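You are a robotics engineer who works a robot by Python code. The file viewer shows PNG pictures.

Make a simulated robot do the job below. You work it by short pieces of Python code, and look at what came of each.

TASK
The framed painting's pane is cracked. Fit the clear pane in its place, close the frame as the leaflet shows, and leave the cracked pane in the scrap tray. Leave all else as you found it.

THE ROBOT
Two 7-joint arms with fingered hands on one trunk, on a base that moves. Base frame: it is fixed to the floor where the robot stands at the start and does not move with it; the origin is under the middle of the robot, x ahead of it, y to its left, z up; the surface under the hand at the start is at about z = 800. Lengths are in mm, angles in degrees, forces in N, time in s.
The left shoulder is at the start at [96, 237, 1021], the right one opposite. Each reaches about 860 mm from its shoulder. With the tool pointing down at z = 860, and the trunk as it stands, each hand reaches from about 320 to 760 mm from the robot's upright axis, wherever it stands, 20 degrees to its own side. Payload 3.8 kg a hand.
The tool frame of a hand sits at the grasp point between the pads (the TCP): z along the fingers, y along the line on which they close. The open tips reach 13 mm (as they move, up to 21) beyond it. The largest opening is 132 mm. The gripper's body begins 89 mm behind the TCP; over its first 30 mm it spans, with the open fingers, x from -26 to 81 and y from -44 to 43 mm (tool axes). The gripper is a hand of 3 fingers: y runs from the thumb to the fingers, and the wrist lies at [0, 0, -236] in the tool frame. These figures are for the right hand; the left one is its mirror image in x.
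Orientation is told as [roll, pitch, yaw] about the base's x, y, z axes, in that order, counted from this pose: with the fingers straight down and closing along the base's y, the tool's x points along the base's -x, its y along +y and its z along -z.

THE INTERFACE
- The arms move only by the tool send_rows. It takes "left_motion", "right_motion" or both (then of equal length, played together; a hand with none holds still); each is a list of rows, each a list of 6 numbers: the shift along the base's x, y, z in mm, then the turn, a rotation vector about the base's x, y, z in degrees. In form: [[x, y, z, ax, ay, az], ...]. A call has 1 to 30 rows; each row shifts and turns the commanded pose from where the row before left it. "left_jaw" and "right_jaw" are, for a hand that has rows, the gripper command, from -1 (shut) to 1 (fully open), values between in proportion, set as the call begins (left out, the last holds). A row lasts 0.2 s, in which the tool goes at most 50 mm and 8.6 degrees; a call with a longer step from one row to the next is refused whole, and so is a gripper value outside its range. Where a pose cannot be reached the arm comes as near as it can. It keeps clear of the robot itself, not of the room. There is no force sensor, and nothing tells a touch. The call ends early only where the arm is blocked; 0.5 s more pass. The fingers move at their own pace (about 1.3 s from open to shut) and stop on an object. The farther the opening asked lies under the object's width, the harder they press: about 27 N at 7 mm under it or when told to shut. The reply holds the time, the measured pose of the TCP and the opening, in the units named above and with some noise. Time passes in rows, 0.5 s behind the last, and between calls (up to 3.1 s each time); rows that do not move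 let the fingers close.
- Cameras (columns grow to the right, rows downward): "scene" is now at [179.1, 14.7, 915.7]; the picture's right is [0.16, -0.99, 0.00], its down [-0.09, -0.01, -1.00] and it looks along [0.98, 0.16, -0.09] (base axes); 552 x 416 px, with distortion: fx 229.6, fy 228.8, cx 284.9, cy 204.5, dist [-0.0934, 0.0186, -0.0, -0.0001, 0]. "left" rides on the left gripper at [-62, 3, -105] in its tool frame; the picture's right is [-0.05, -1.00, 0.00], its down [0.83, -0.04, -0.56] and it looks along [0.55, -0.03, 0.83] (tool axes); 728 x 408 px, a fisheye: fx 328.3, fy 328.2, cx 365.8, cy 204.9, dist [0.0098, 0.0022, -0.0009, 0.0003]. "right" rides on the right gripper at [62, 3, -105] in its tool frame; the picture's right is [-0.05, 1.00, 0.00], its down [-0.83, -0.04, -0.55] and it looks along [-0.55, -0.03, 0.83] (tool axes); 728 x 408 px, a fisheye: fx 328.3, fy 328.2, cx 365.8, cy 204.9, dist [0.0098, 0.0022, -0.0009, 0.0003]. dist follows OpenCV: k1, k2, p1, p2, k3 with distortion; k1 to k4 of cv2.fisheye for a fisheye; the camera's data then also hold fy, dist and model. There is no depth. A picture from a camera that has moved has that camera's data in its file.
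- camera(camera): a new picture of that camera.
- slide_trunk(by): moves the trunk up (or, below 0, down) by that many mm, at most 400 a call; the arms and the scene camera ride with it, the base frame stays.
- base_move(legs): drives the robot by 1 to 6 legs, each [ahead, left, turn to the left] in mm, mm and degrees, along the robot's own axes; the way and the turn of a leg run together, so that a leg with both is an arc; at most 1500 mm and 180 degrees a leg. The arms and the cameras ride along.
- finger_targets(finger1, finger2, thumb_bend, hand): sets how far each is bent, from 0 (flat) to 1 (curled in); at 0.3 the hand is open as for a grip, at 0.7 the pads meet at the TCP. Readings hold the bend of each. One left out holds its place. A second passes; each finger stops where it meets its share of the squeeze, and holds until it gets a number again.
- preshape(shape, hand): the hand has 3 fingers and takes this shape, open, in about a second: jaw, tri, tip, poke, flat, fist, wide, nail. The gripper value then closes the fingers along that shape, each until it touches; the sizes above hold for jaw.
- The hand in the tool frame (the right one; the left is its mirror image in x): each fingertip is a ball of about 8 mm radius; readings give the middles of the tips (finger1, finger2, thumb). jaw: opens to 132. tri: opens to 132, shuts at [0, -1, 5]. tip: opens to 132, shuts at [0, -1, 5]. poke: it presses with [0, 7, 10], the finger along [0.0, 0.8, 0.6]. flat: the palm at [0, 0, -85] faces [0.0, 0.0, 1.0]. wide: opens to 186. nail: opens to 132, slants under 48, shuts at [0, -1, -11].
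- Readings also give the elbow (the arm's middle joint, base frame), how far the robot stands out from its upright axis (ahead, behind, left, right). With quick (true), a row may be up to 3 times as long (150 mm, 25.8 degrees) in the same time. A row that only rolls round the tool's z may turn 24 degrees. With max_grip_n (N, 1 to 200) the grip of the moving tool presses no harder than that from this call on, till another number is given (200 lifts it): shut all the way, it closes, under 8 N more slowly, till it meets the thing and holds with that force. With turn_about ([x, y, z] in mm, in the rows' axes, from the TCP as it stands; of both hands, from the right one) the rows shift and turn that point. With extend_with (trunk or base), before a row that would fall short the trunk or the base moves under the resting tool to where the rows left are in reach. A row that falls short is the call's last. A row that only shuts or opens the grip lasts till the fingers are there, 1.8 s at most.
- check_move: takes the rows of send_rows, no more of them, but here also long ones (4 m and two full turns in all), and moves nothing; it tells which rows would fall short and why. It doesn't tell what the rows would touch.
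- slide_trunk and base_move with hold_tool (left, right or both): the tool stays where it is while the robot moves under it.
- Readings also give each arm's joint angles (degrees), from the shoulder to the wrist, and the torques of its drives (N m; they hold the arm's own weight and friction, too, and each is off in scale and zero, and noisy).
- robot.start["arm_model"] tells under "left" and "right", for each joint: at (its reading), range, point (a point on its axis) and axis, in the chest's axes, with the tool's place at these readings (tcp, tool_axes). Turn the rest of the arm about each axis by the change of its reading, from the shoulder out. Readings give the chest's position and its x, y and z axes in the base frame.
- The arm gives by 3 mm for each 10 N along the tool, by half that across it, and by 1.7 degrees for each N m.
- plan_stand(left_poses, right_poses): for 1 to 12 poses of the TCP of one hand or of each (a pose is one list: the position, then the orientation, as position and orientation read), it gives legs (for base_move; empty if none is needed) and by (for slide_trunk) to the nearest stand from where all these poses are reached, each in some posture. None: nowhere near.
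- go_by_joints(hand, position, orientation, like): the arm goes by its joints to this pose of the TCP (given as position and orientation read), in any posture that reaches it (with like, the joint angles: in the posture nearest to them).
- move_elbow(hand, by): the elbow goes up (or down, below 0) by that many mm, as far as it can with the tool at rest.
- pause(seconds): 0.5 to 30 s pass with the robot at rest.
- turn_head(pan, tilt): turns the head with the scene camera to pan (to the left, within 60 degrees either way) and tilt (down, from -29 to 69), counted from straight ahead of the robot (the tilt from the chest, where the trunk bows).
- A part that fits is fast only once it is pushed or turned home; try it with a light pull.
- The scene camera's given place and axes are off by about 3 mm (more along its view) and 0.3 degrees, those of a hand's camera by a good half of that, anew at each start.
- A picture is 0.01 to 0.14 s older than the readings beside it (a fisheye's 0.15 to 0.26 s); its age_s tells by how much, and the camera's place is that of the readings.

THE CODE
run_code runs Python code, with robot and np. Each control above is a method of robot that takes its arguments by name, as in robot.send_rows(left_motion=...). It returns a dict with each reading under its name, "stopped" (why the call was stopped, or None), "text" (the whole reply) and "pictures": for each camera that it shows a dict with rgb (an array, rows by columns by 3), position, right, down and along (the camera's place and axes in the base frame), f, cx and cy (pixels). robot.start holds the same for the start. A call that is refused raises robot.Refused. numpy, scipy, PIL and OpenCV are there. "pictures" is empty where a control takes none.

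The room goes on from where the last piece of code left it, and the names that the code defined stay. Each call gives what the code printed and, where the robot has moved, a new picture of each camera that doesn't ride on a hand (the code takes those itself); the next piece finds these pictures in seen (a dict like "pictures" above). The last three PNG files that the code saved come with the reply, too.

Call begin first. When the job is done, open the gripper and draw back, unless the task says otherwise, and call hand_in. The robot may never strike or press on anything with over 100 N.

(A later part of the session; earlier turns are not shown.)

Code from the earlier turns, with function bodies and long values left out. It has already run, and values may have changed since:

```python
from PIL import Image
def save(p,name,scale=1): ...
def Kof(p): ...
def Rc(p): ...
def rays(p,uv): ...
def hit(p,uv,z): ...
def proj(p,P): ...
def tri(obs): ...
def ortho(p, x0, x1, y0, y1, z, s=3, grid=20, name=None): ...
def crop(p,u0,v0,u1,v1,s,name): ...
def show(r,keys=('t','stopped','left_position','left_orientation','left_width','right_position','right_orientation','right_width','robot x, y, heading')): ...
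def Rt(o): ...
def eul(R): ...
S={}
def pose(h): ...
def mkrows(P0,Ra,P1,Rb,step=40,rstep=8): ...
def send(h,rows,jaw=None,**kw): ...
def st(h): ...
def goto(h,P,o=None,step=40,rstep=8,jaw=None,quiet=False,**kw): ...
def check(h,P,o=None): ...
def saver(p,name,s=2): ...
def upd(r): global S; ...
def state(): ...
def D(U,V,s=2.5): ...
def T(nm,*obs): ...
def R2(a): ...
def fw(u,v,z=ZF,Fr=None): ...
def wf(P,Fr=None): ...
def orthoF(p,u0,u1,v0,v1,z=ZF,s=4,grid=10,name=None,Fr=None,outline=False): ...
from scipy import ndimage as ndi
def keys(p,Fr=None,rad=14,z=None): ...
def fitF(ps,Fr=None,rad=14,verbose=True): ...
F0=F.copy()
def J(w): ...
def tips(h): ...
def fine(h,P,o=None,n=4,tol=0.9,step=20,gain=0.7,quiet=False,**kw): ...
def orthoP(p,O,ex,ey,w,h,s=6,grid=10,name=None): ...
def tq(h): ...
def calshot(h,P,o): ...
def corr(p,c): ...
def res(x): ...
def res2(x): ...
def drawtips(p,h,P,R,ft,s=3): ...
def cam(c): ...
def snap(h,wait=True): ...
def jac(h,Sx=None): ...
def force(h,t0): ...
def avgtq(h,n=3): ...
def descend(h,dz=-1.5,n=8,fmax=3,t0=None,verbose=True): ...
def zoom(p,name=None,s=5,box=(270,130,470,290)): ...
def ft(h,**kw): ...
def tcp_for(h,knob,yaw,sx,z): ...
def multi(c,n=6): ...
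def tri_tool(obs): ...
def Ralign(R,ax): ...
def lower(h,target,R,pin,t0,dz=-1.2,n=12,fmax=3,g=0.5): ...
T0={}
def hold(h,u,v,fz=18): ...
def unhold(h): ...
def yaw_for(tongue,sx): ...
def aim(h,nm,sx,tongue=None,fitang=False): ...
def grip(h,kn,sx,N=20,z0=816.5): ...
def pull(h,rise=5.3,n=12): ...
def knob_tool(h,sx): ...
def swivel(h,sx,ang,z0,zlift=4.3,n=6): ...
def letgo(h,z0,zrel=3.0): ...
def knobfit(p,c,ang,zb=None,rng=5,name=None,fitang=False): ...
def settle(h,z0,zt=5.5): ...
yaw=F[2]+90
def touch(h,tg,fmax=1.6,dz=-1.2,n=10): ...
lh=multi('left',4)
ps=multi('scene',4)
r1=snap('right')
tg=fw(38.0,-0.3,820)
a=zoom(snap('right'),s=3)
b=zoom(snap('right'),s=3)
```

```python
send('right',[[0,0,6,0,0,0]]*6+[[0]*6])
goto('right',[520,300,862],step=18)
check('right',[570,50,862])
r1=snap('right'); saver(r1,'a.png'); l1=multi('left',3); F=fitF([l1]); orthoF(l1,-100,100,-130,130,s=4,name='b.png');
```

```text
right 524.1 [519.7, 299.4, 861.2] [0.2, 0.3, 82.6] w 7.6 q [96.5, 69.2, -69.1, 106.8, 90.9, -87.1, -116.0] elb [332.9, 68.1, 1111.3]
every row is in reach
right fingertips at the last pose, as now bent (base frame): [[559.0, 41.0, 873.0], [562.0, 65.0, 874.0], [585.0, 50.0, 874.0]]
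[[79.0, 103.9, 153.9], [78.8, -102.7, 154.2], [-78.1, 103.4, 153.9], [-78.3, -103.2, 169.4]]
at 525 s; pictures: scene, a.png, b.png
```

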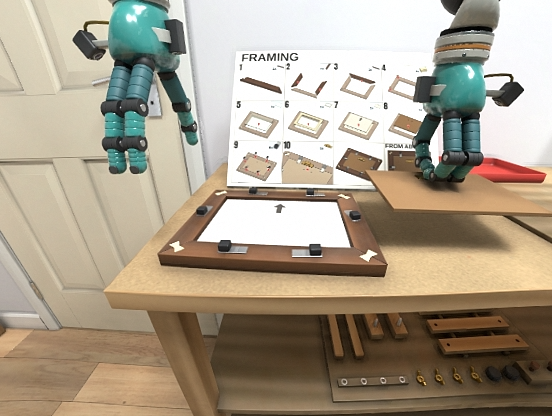

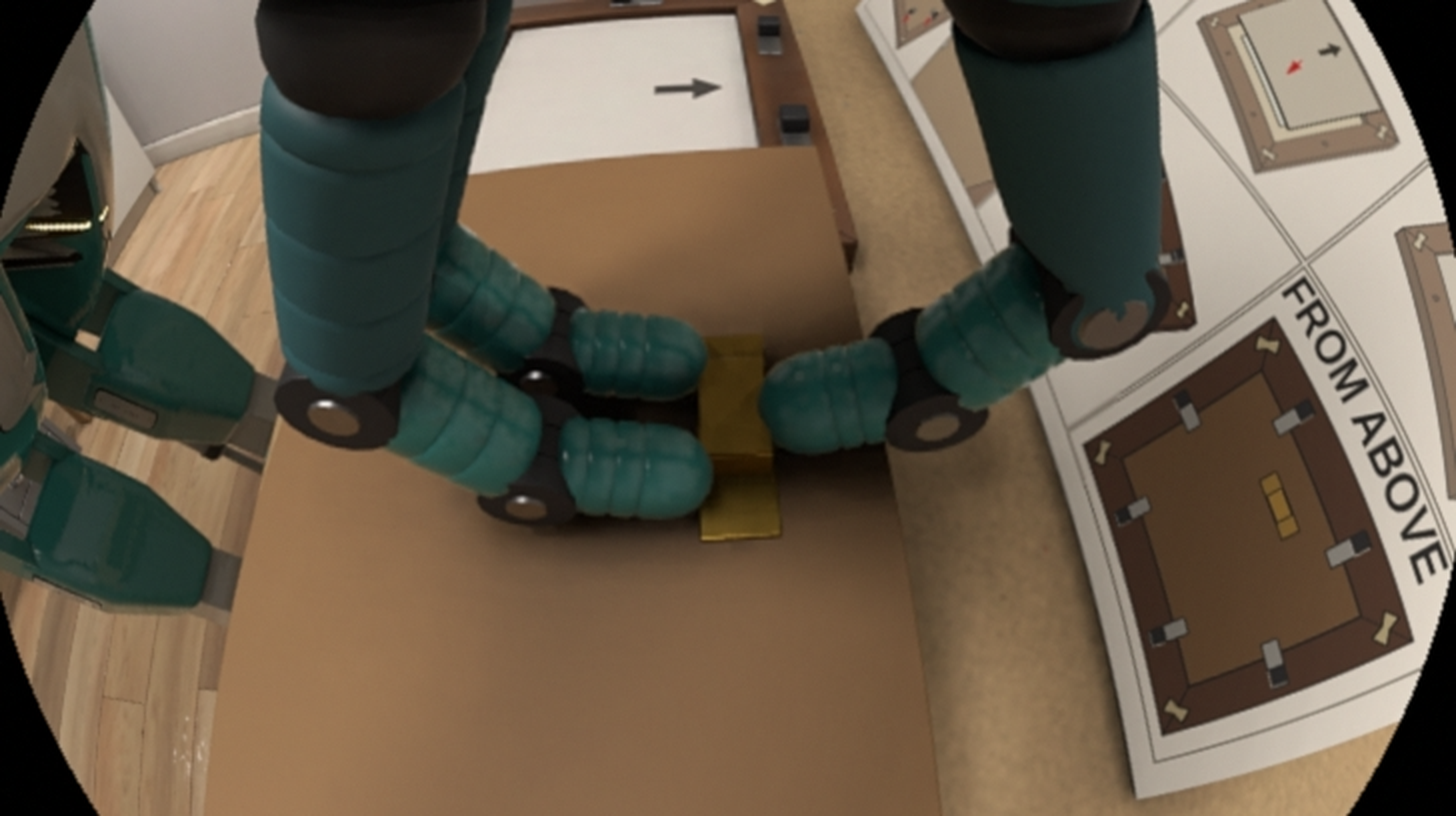

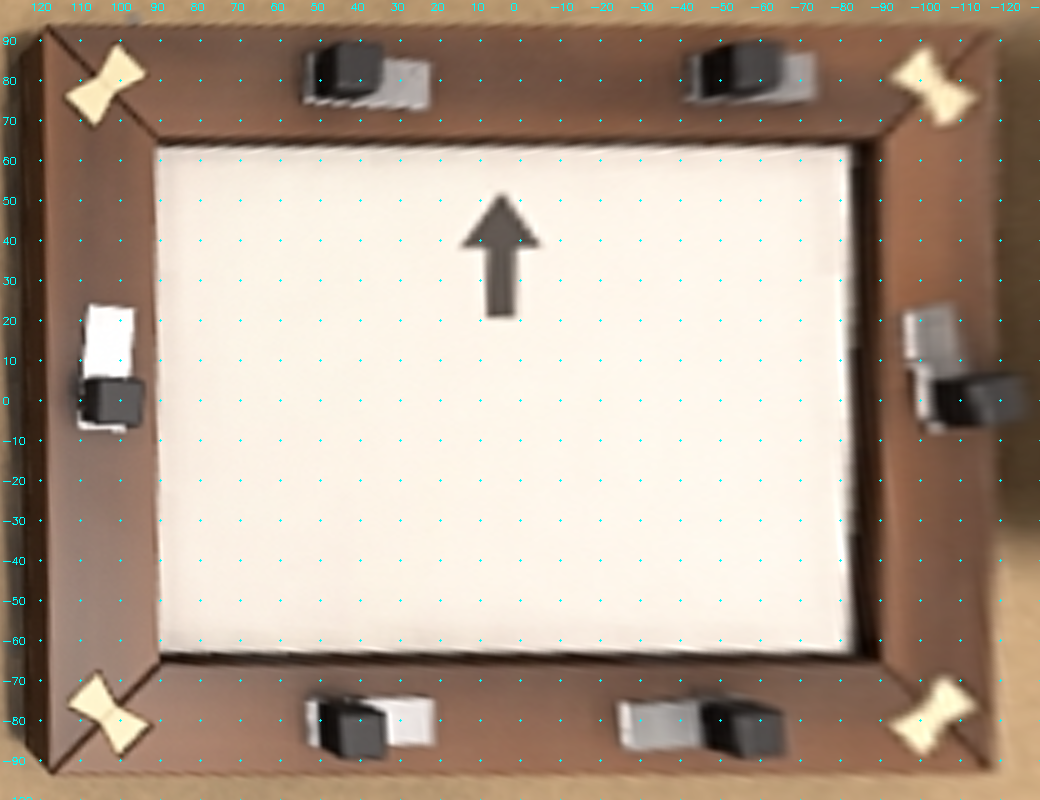

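```python
goto('right',[520,120,862],step=18,quiet=True)
goto('right',[580,45,862],[0,0,86.5],step=18)
goto('right',[580,45,822],step=10)
upd(robot.turn_head(pan=-40,tilt=25))
tg=np.array([580,45,822.])
touch('right',tg,fmax=2.5,dz=-1.5,n=14)
r1=snap('right'); saver(r1,'a.png')
```

```text
right 528.8 [580.2, 44.7, 861.0] [0.1, -0.2, 86.8] w 7.3 q [90.0, 80.0, -68.0, 70.5, 95.6, -84.7, -168.2] elb [283.3, 29.0, 1118.2]
right 530.0 [579.6, 44.6, 820.9] [0.0, -0.2, 86.8] w 7.3 q [86.1, 78.2, -68.2, 70.0, 94.5, -80.4, -168.0] elb [285.0, 32.8, 1106.5]
touch [580.1, 45.0, 810.2] [-1.03 -0.17  4.01] err [0.1 0. ]
at 538 s; pictures: scene, a.png
```

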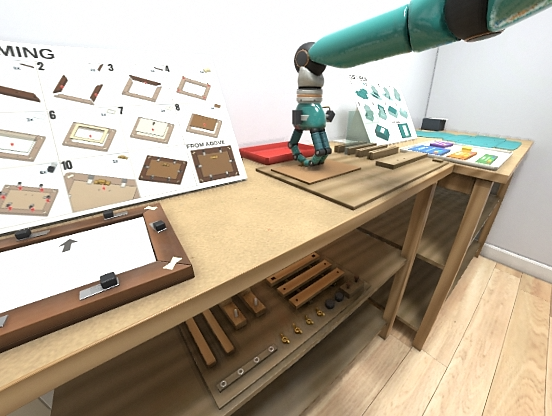

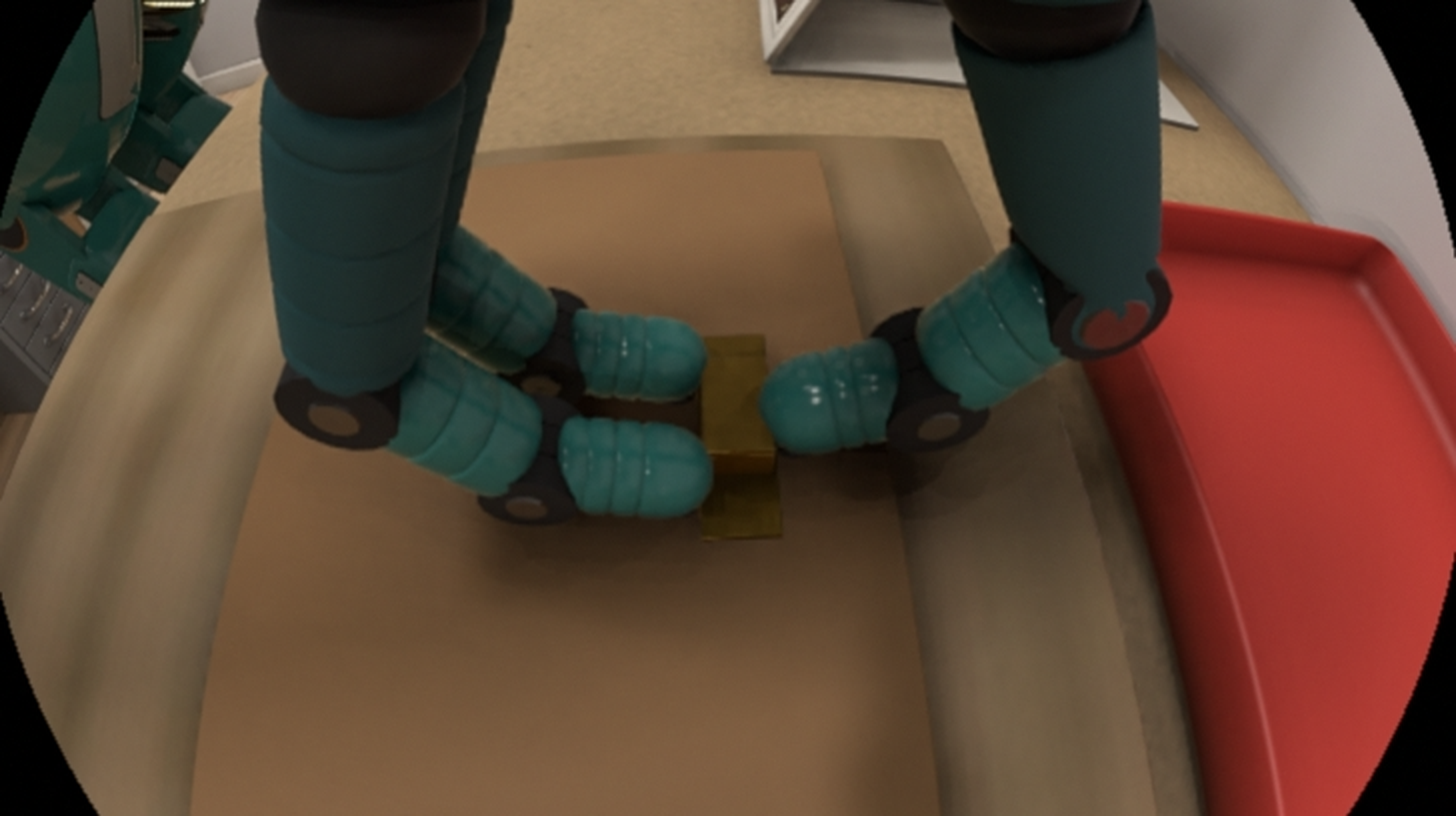

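```python
send('right',[[0,0,1,0,0,0]],jaw=J(26)); state()
BK=np.array([580,45,810.])
send('right',[[0,0,15,0,0,0]]*4)
upd(robot.preshape(shape='jaw',hand='right'))
goto('right',[520,40,940],[0,0,-10],jaw=1)
rA=snap('right'); saver(rA,'a.png')
goto('right',[440,-40,940],[0,0,-50])
rB=snap('right'); saver(rB,'b.png')
ortho(rA,350,880,-350,200,808,s=2,grid=50,name='c.png');
```

```text
right 544.2 [521.8, 37.9, 939.9] [0.0, 0.0, -10.2] w 131.3 q [91.2, 92.4, -63.8, 84.7, 99.5, -91.3, -67.4] elb [226.0, 3.2, 1165.5]
right 546.4 [440.8, -37.8, 942.0] [0.1, -0.1, -50.0] w 131.3 q [82.3, 109.0, -63.2, 89.2, 106.8, -85.4, -39.7] elb [144.0, -10.1, 1190.6]
at 547 s; pictures: scene, a.png, b.png, c.png
```

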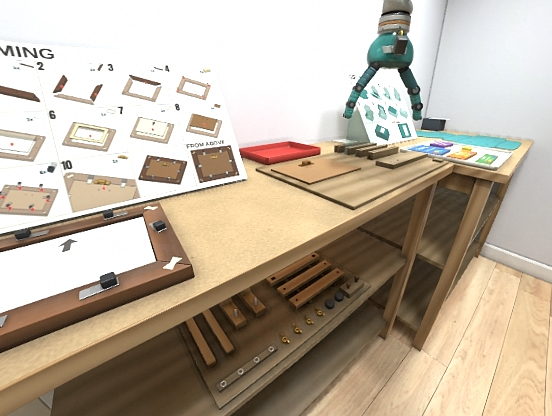

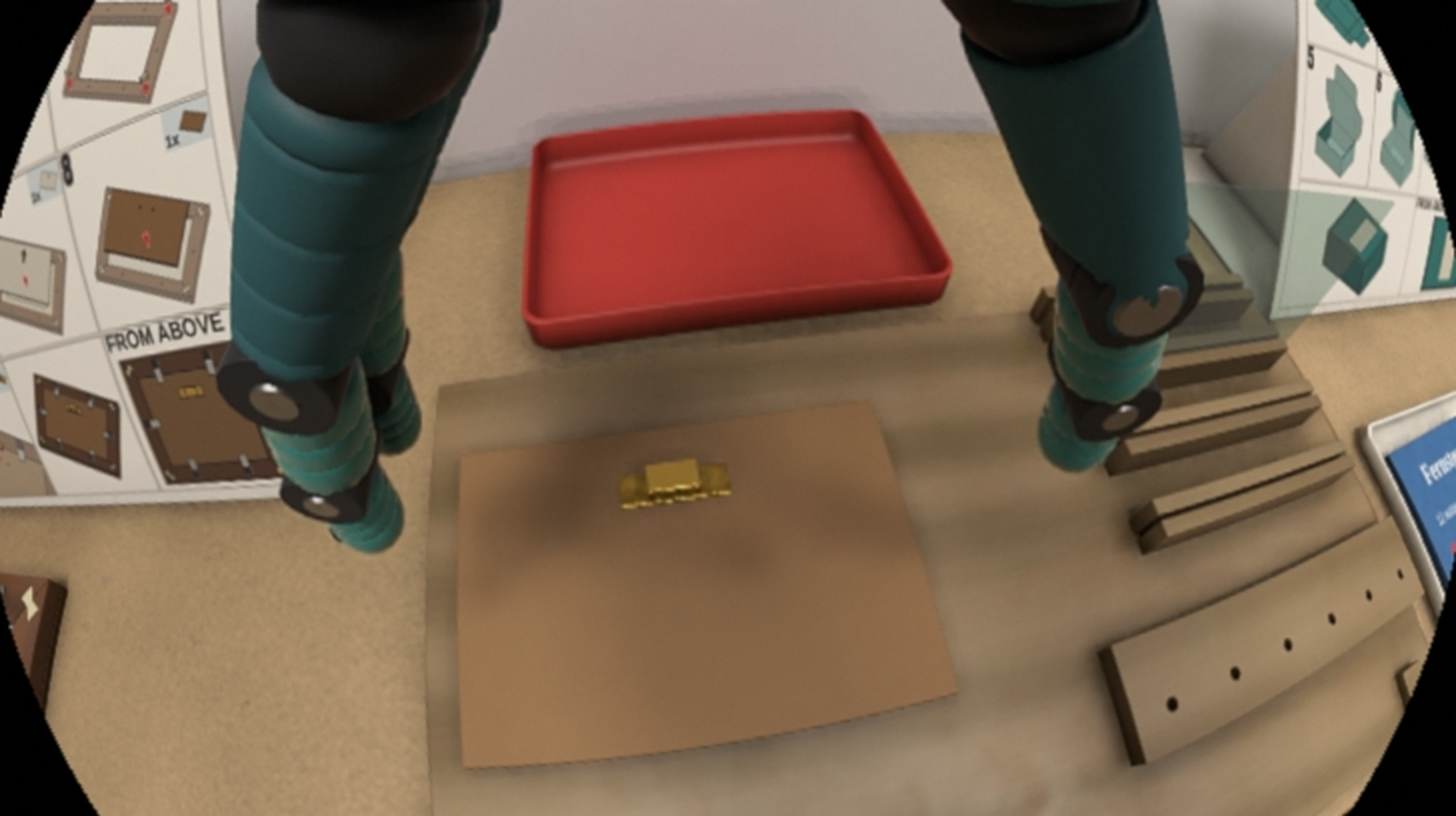

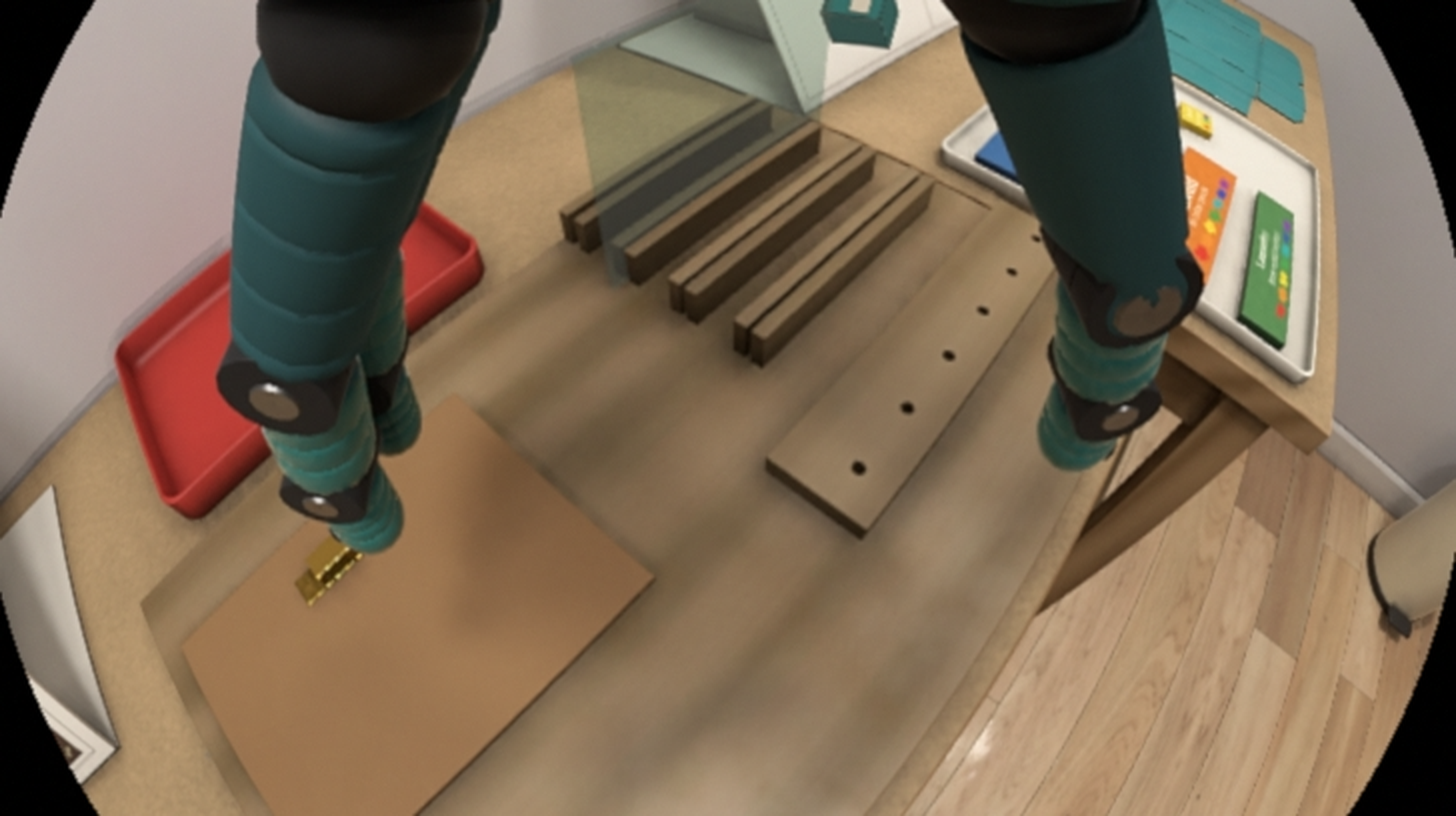

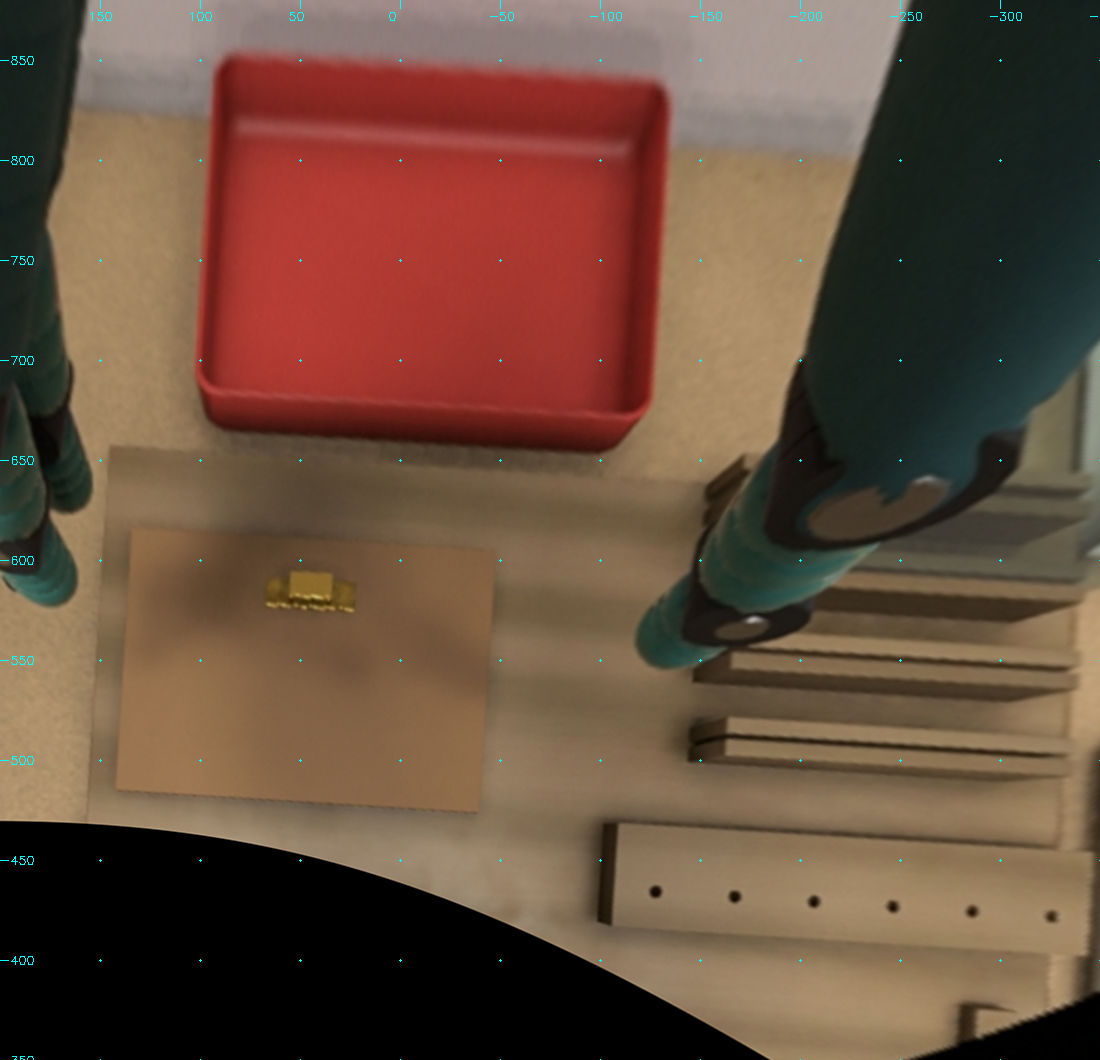

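```python
goto('right',[440,100,940],[0,0,-10],quiet=True)
goto('right',[360,400,940],[0,0,-4])
rA=snap('right'); ortho(rA,300,500,130,720,800.5,s=2.5,grid=20,name='a.png')
upd(robot.turn_head(pan=0,tilt=35)); save(cam('scene'),'b.png',2)
upd(robot.preshape(shape='wide',hand='right')); print(S['right_fingertips'],S['right_width'],S['right_bend'])
```

```text
right 550.4 [357.8, 398.9, 938.8] [-0.3, 0.4, -4.0] w 131.3 q [107.7, 64.1, -61.2, 137.1, 104.2, -94.0, 9.5] elb [355.3, 104.6, 1149.3]
[[12.0, 99.7, -11.5], [-12.1, 100.4, -11.4], [-0.6, -101.2, -15.1]] 183.9 [0.04, 0.03, 0.0]
at 553 s; pictures: scene, a.png, b.png
```

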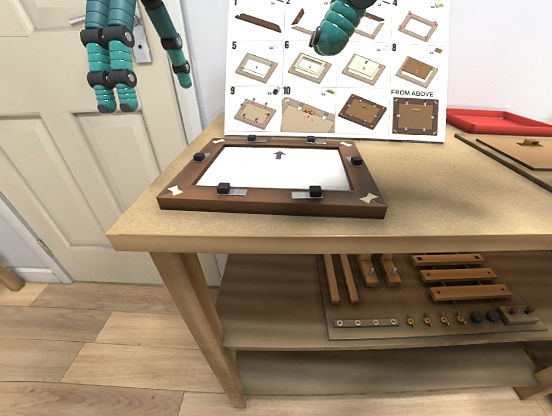

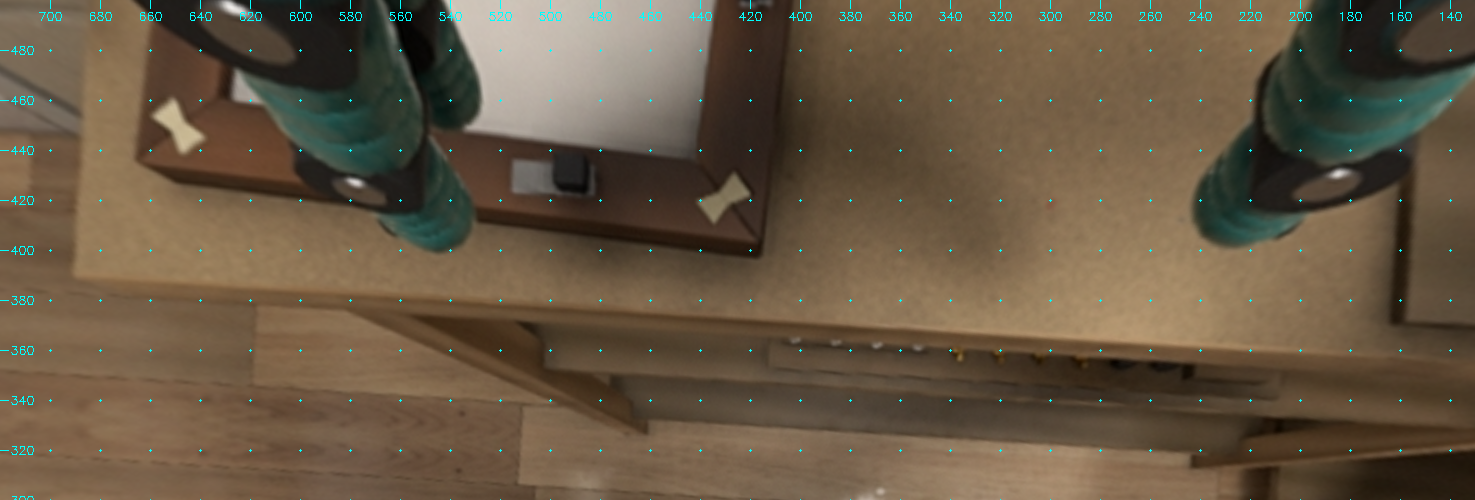

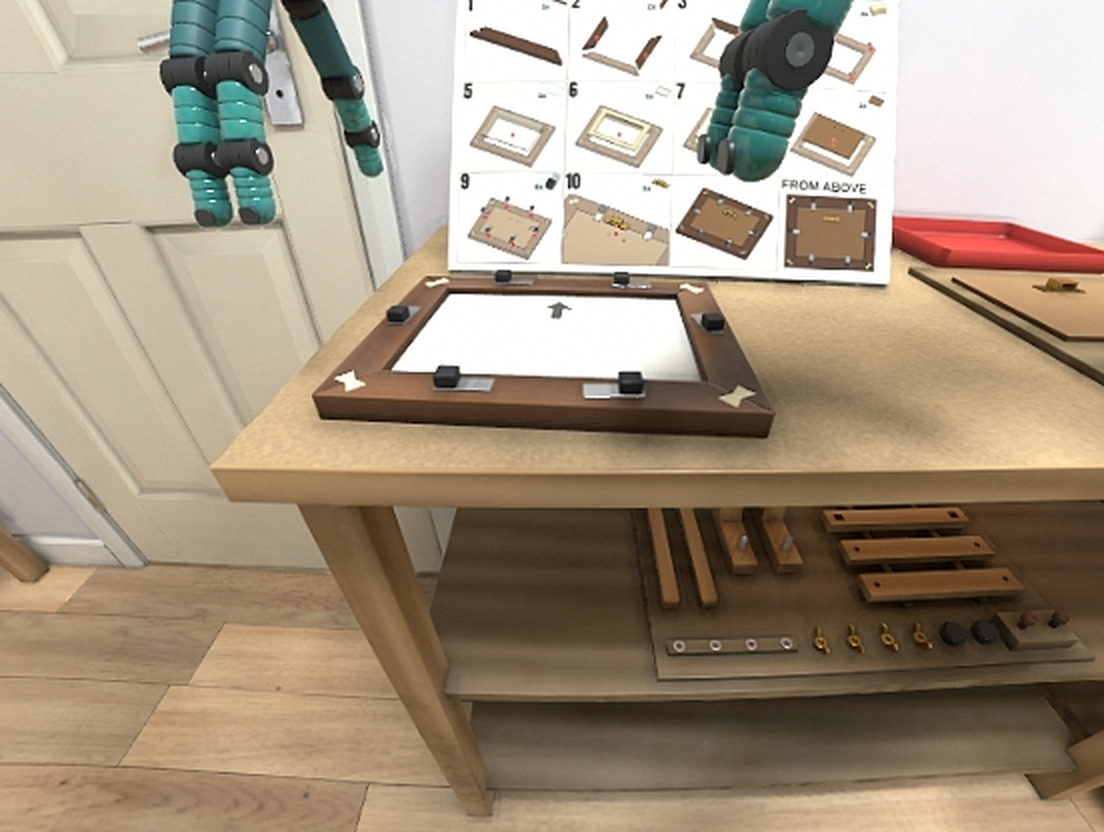

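```python
B=np.array([378.8,520,-3.6])
def bw(a,b,z): return fw(a,b,z,Fr=B)
def wb(P): return wf(P,Fr=B)
print(wb(F),wb(F0))
goto('left',fw(-20,230,930),quiet=True)
o=[1,0,F[2]]
goto('right',fw(50,0,900),o,quiet=True)
goto('right',fw(50,0,835),o,step=20,quiet=True)
r1=snap('right'); print(fitF([r1]))
tg=fw(50,0,818); fine('right',tg,o); print(tips('right'),[wf(t) for t in tips('right')])
touch('right',tg,fmax=7,dz=-2)
l1=cam('left'); print(fitF([l1]))
d=R2(F[2])@[-3,0]
for i in range(4):
    send('right',[[d[0],d[1],0,0,0,0],[0]*6]); print(S['right_position'],force('right',T0['right']))
l1=snap('left'); print(fitF([l1],Fr=F+[-10,1,0],rad=20)); saver(l1,'a.png')
```

```text
[126.29  13.07] [130.87  10.05]
[[78.4, 100.3, 145.4], [77.3, -104.7, 153.3], None, None]
[504.81 523.45  -7.69]
right 560.2 [555.7, 518.5, 816.9] [0.6, 0.2, -7.2] w 183.9 q [104.2, 32.9, -74.8, 82.9, 85.0, -86.0, -13.5] elb [422.3, 247.6, 1073.8]
[[556.3 618.8 829.5]
 [580.3 616.5 829.3]
 [542.9 418.3 831.6]] [array([38.19, 99.41]), array([ 62.28, 100.21]), array([  50.64, -101.15])]
touch [555.9, 517.4, 807.8] [ 0.2  -1.59  8.36] err [ 0.65 -1.29]
[[78.9, 103.1, 148.8], None, [-78.7, 103.0, 158.1], [-79.4, -105.0, 182.2]]
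[505.28 524.37  -7.45]
[552.6, 519.3, 809.1] [3.21 0.93 8.98]
[549.9, 519.7, 807.8] [ 3.83 -0.25 10.19]
[547.8, 519.4, 807.2] [ 3.76  0.62 12.19]
[542.8, 520.3, 808.5] [ 3.66 -0.59 10.16]
[[88.4, 103.3, 155.8], None, [-69.0, 103.0, 156.4], [-69.4, -104.8, 177.9]]
[505.   524.26  -7.38]
at 570 s; pictures: scene, a.png
```

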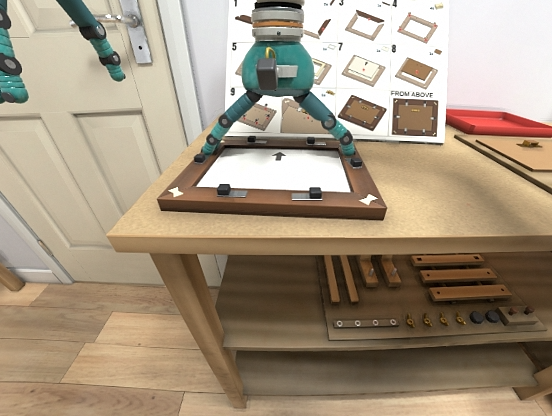

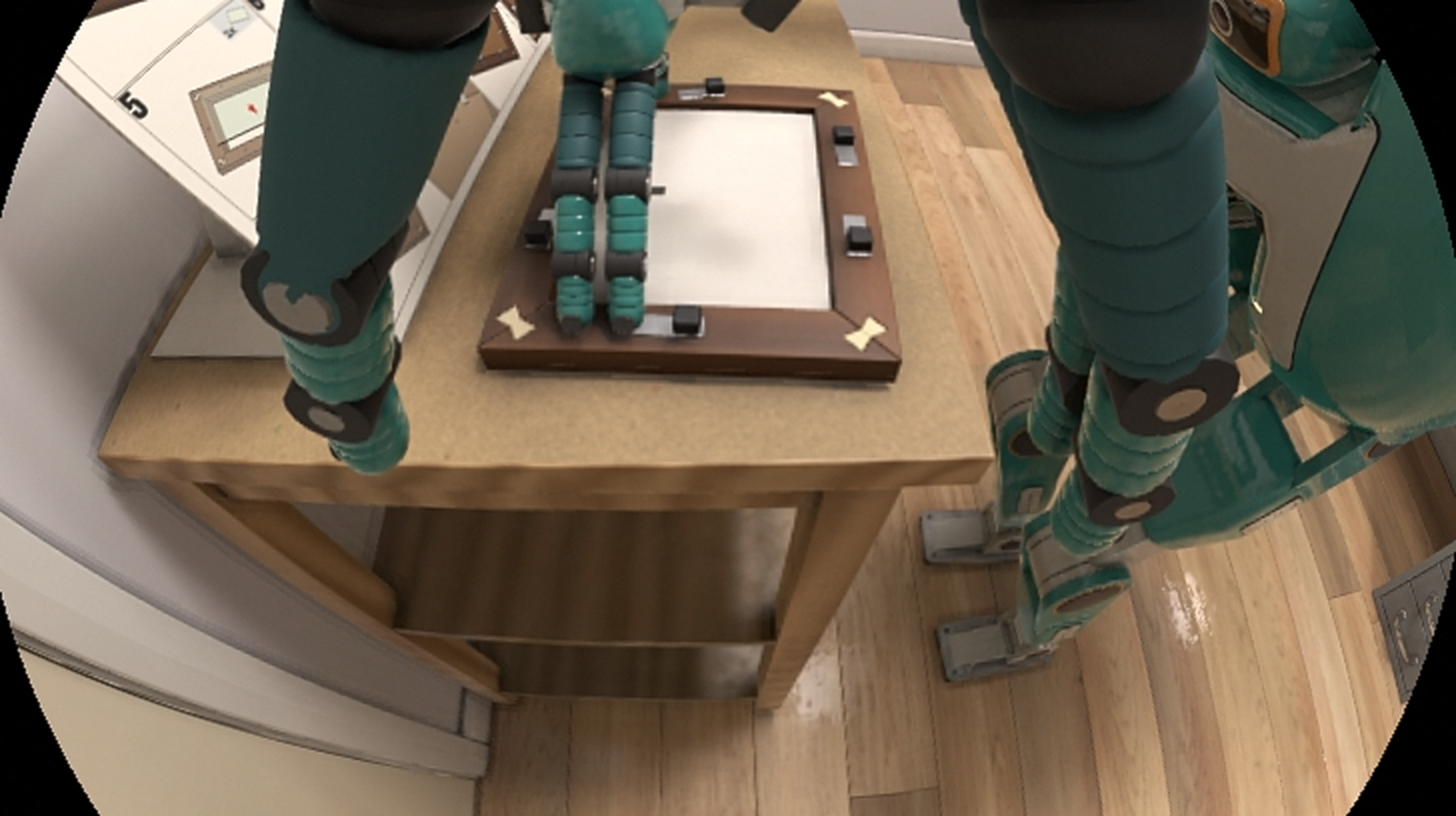

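```python
print(S['right_fingertips'],[wf(t) for t in tips('right')])
for i in range(5):
    send('right',[[-d[0],-d[1],0,0,0,0],[0]*6]); print(S['right_position'],force('right',T0['right']))
print(S['right_fingertips'],[wf(t) for t in tips('right')])
l1=snap('left'); print(fitF([l1],rad=20))
send('right',[[0,0,10,0,0,0]]*2+[[0]*6]); print(force('right',T0['right']))
```

```text
[[12.1, 102.1, -13.1], [-12.7, 102.1, -13.2], [0.1, -101.6, -16.2]] [array([ 25.54, 104.43]), array([ 50.32, 104.61]), array([ 38.49, -99.19])]
[542.6, 522.1, 808.2] [-3.2   0.74 10.8 ]
[547.6, 520.9, 807.4] [-3.26  0.01  9.51]
[549.6, 520.6, 808.7] [-3.79  0.7   8.85]
[553.2, 520.0, 807.8] [-3.62  0.6   8.81]
[555.6, 517.9, 808.9] [-3.56  0.68  9.46]
[[11.2, 101.6, -12.5], [-12.5, 102.5, -12.8], [0.1, -101.6, -16.2]] [array([ 38.94, 100.62]), array([ 62.7 , 101.68]), array([  50.72, -102.55])]
[[78.6, 103.2, 140.8], None, [-78.8, 102.8, 155.5], [-79.2, -104.9, 166.4]]
[505.26 524.38  -7.37]
[ 0.16  0.31 -0.58]
at 574 s; pictures: scene
```

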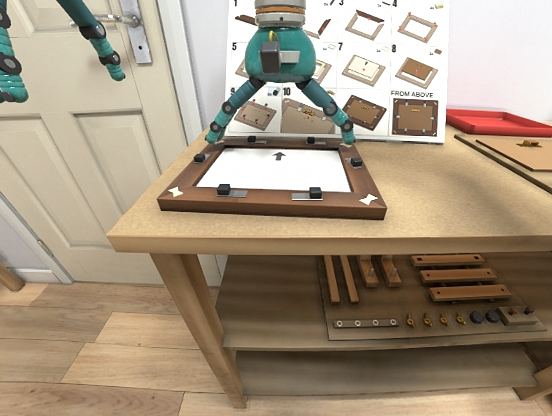

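```python
send('right',[[0,0,20,0,0,0]]*2)
upd(robot.preshape(shape='jaw',hand='right')); send('right',[[0]*6],jaw=1)
o=[0.3,0,F[2]]
tg=fw(-20,0,830); goto('right',fw(-20,0,845),o,quiet=True); fine('right',tg,o,step=8)
touch('right',tg,fmax=5,dz=-1.5); print(tips('right'))
for i in range(5):
    send('right',[[d[0],d[1],0,0,0,0],[0]*6]); print(S['right_position'],force('right',T0['right']))
l1=snap('left'); print(fitF([l1],Fr=F+[-5,1,0],rad=20)); saver(l1,'a.png')
```

```text
right 579.0 [485.9, 527.3, 830.4] [0.2, 0.1, -7.3] w 131.5 q [104.7, 35.8, -74.7, 99.6, 85.3, -87.7, 0.3] elb [420.1, 234.1, 1080.3]
touch [485.7, 529.2, 821.5] [0.63 0.39 5.75] err [-0.13  1.52]
[[483.  604.1 816.6]
 [507.3 601.2 816.8]
 [476.7 453.4 817.1]]
[483.4, 528.2, 821.7] [ 1.78 -0.48  8.56]
[481.7, 528.8, 823.0] [ 4.   -0.72  8.84]
[479.4, 527.7, 822.6] [ 4.56 -0.49  8.22]
[474.3, 529.3, 822.7] [ 3.95 -0.89  8.89]
[471.9, 529.5, 821.4] [ 4.38 -1.21  8.37]
[[83.3, 102.8, 154.9], [83.0, -104.6, 153.3], [-74.1, 102.8, 158.0], None]
[505.05 524.79  -7.44]
at 588 s; pictures: scene, a.png
```

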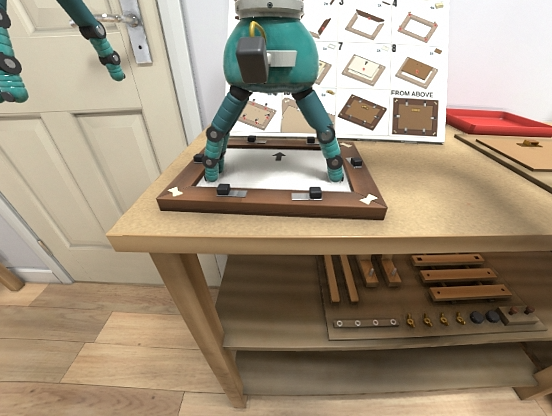

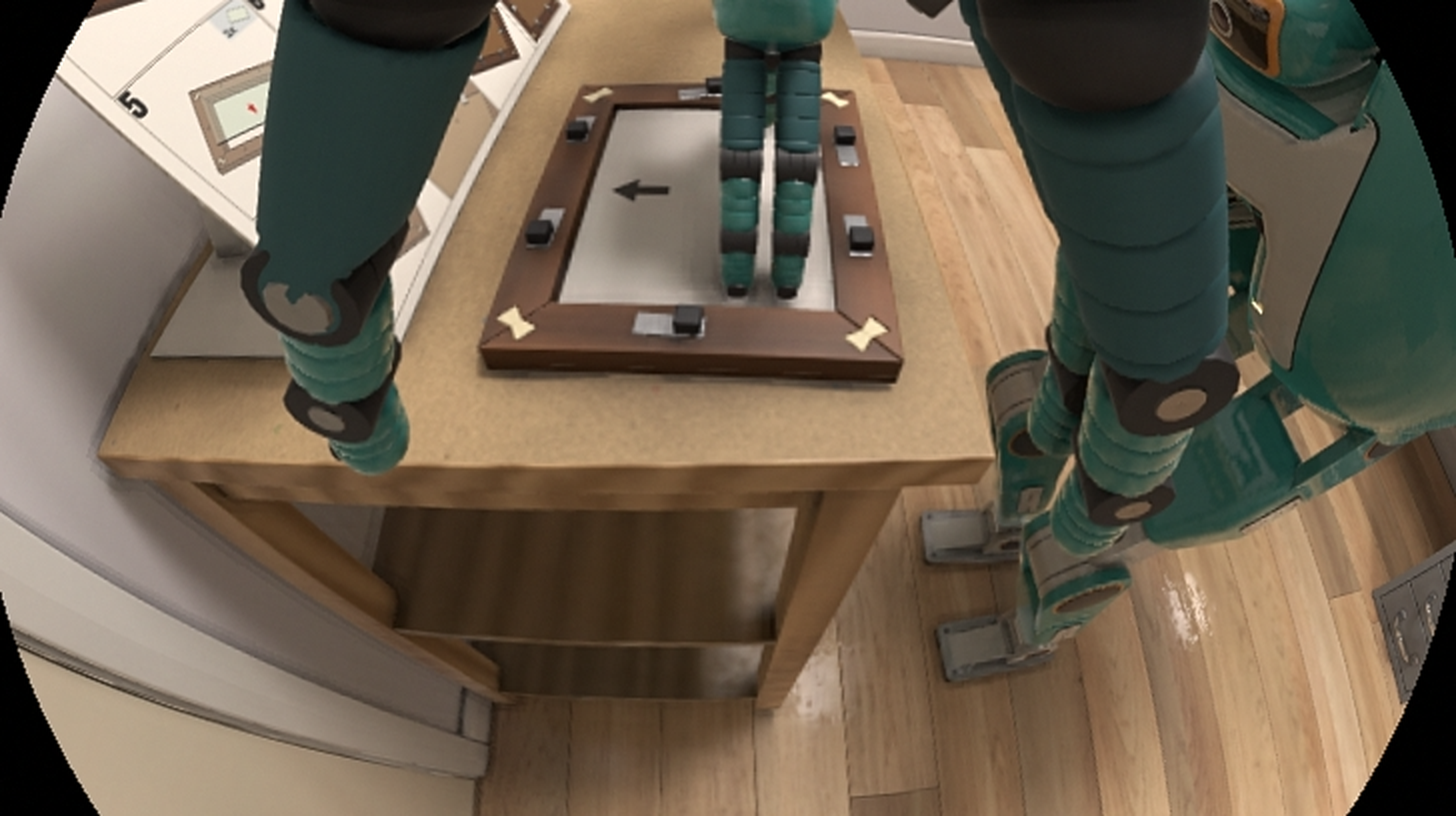

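```python
ims=[]
def strip():
    l=multi('left',3); return orthoF(l,-75,75,40,100,z=813,s=8,grid=0)
def arrow_u():
    l=multi('left',3); im=orthoF(l,10,62,-20,20,z=811.5,s=8,grid=0).mean(2); m=im<(im.max()*0.55)
    lab,n=ndi.label(m); i=np.argmax([(lab==k).sum() for k in range(1,n+1)])+1; yy,xx=np.nonzero(lab==i)
    return np.round([62-yy.mean()/8,20-xx.mean()/8],2), np.round(fitF([l],verbose=False),2)
send('right',[[0,0,1.2,0,0,0],[0]*6])
print(arrow_u()); ims.append(strip())
for i in range(2): send('right',[[-d[0],-d[1],0,0,0,0],[0]*6]); print(S['right_position'],force('right',T0['right']))
state(); print(arrow_u()); ims.append(strip())
for i in range(2): send('right',[[d[0],d[1],0,0,0,0],[0]*6]); print(S['right_position'],force('right',T0['right']))
state(); print(arrow_u()); ims.append(strip())
Image.fromarray(np.hstack(ims)).save('a.png')
```

```text
(array([34.6, -1.2]), array([504.99, 524.65,  -7.46]))
[473.2, 527.8, 822.3] [-0.54  0.55  4.14]
[475.6, 527.6, 821.9] [-1.42 -0.02  5.99]
(array([37.41, -0.94]), array([504.86, 524.47,  -7.39]))
[474.6, 528.5, 821.9] [ 1.26 -0.13  6.92]
[472.7, 529.5, 822.2] [ 2.65 -0.64  6.96]
(array([34.5 , -1.08]), array([504.91, 524.63,  -7.42]))
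at 592 s; pictures: scene, a.png
```

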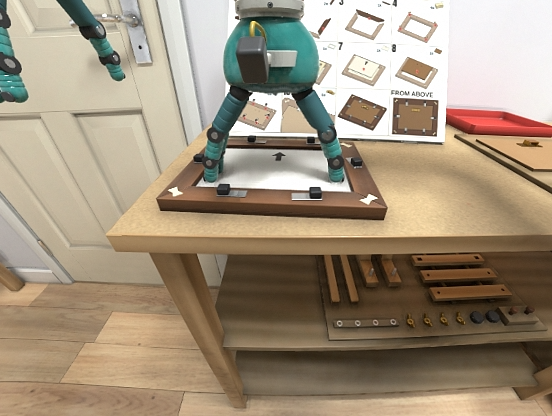

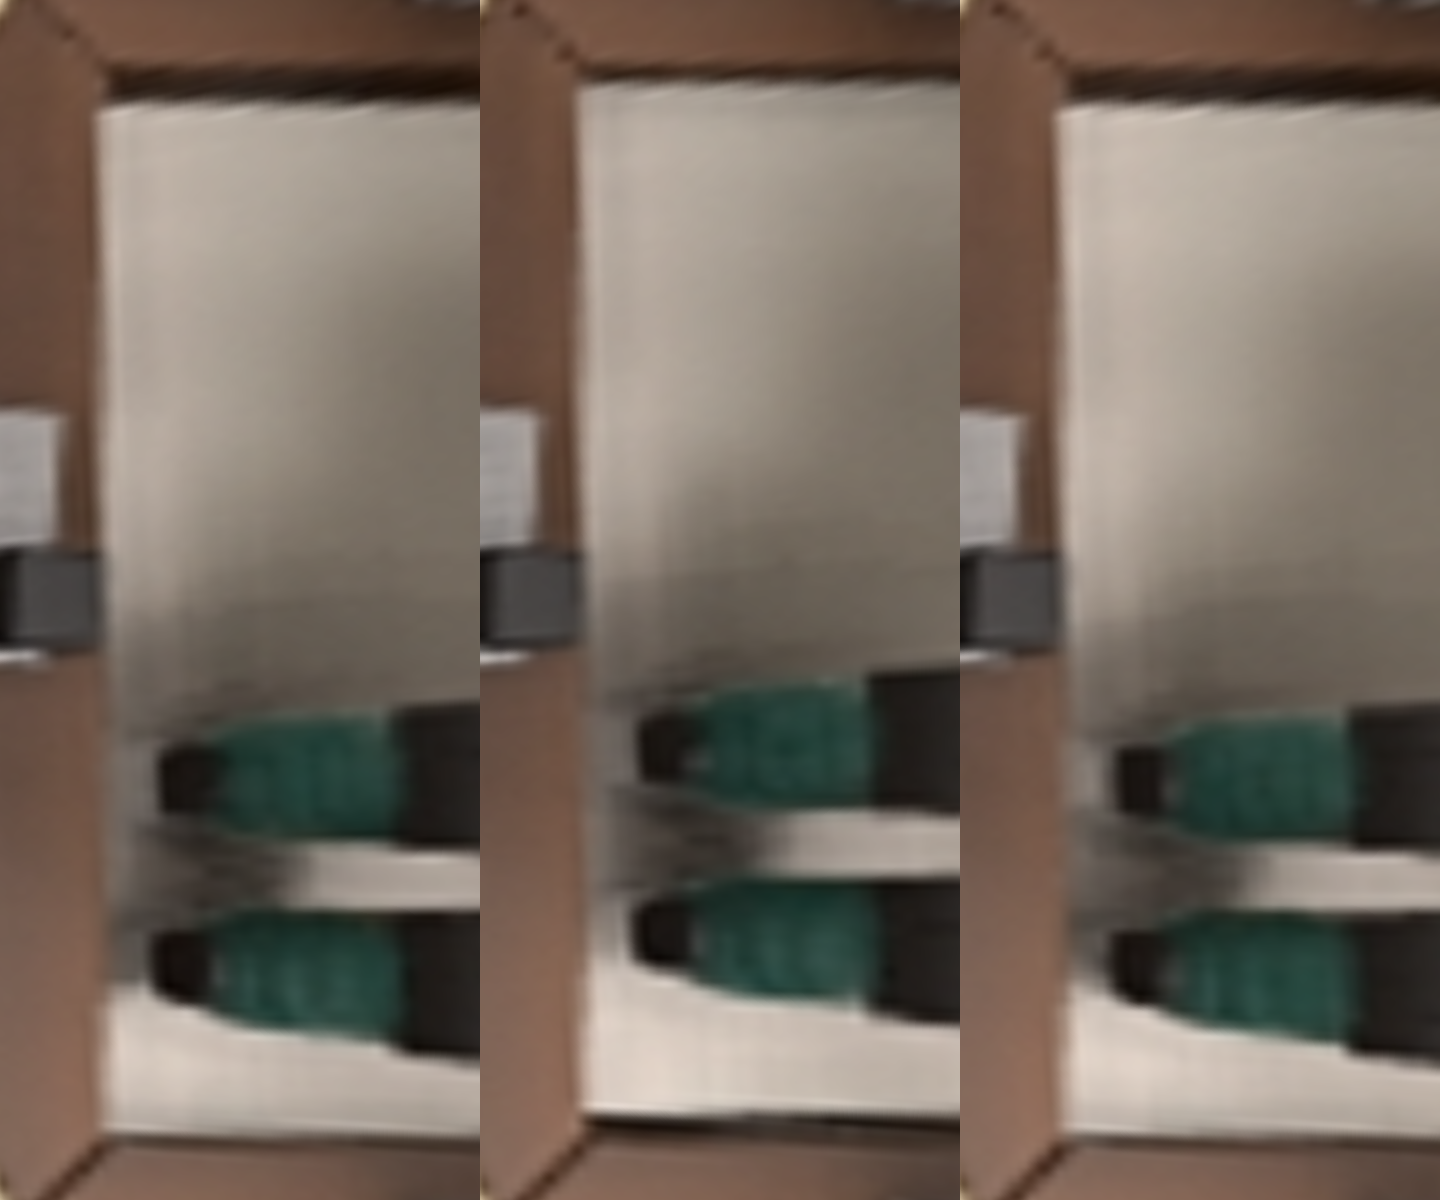

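```python
send('right',[[0,0,1.5,0,0,0],[0]*6]); print(S['right_position'],force('right',T0['right']))
def track(h,guess,rad=20):
    global F
    l=snap(h); F=fitF([l],Fr=guess,rad=rad,verbose=False); F=fitF([l],rad=14,verbose=False); print('F',F,'bench',wb(F)); return l
P0=pose('right')[0]; zt=823.0
for i in range(12):
    P=pose('right')[0]; tg=np.r_[P0[:2]+R2(-3.6)@[-5*(i+1),0],zt]; e=tg-P
    dd=R2(-3.6)@[-5,0]
    send('right',[[dd[0]/2,dd[1]/2+0.15*e[1],0.25*e[2],0,0,-0.04]]*2+[[0]*6]); print(S['right_position'],force('right',T0['right']))
    if i%3==2: l1=track('left',F+[-8 if i>2 else 0,0,0])
saver(l1,'a.png')
```

```text
[472.2, 529.4, 822.5] [ 1.8  -0.36  3.43]
[466.4, 528.7, 822.1] [ 1.36 -0.03  3.1 ]
[460.7, 529.6, 824.1] [1.07 0.11 3.02]
[456.8, 530.2, 823.6] [ 2.28 -0.25  3.44]
F [504.75 524.63  -7.36] bench [125.41  12.53]
[451.0, 531.2, 822.6] [ 3.55 -0.66  5.92]
[445.9, 530.7, 823.1] [ 2.38 -0.34  3.47]
[440.5, 533.3, 823.4] [ 2.93 -1.01  3.5 ]
F [494.65 527.38  -4.84] bench [115.15  14.64]
[437.3, 532.2, 823.0] [ 3.94 -0.98  5.56]
[431.4, 533.2, 822.4] [ 3.7  -1.25  5.46]
[427.3, 533.0, 823.7] [ 3.94 -1.25  6.5 ]
F [480.65 530.07  -4.46] bench [101.02  16.44]
[421.2, 531.6, 822.9] [ 3.95 -0.12  5.99]
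[416.9, 533.0, 822.6] [ 3.79 -1.32  7.45]
[413.1, 534.9, 823.9] [ 4.13 -1.49  7.66]
F [466.39 531.06  -4.48] bench [86.72 16.54]
at 606 s; pictures: scene, a.png
```

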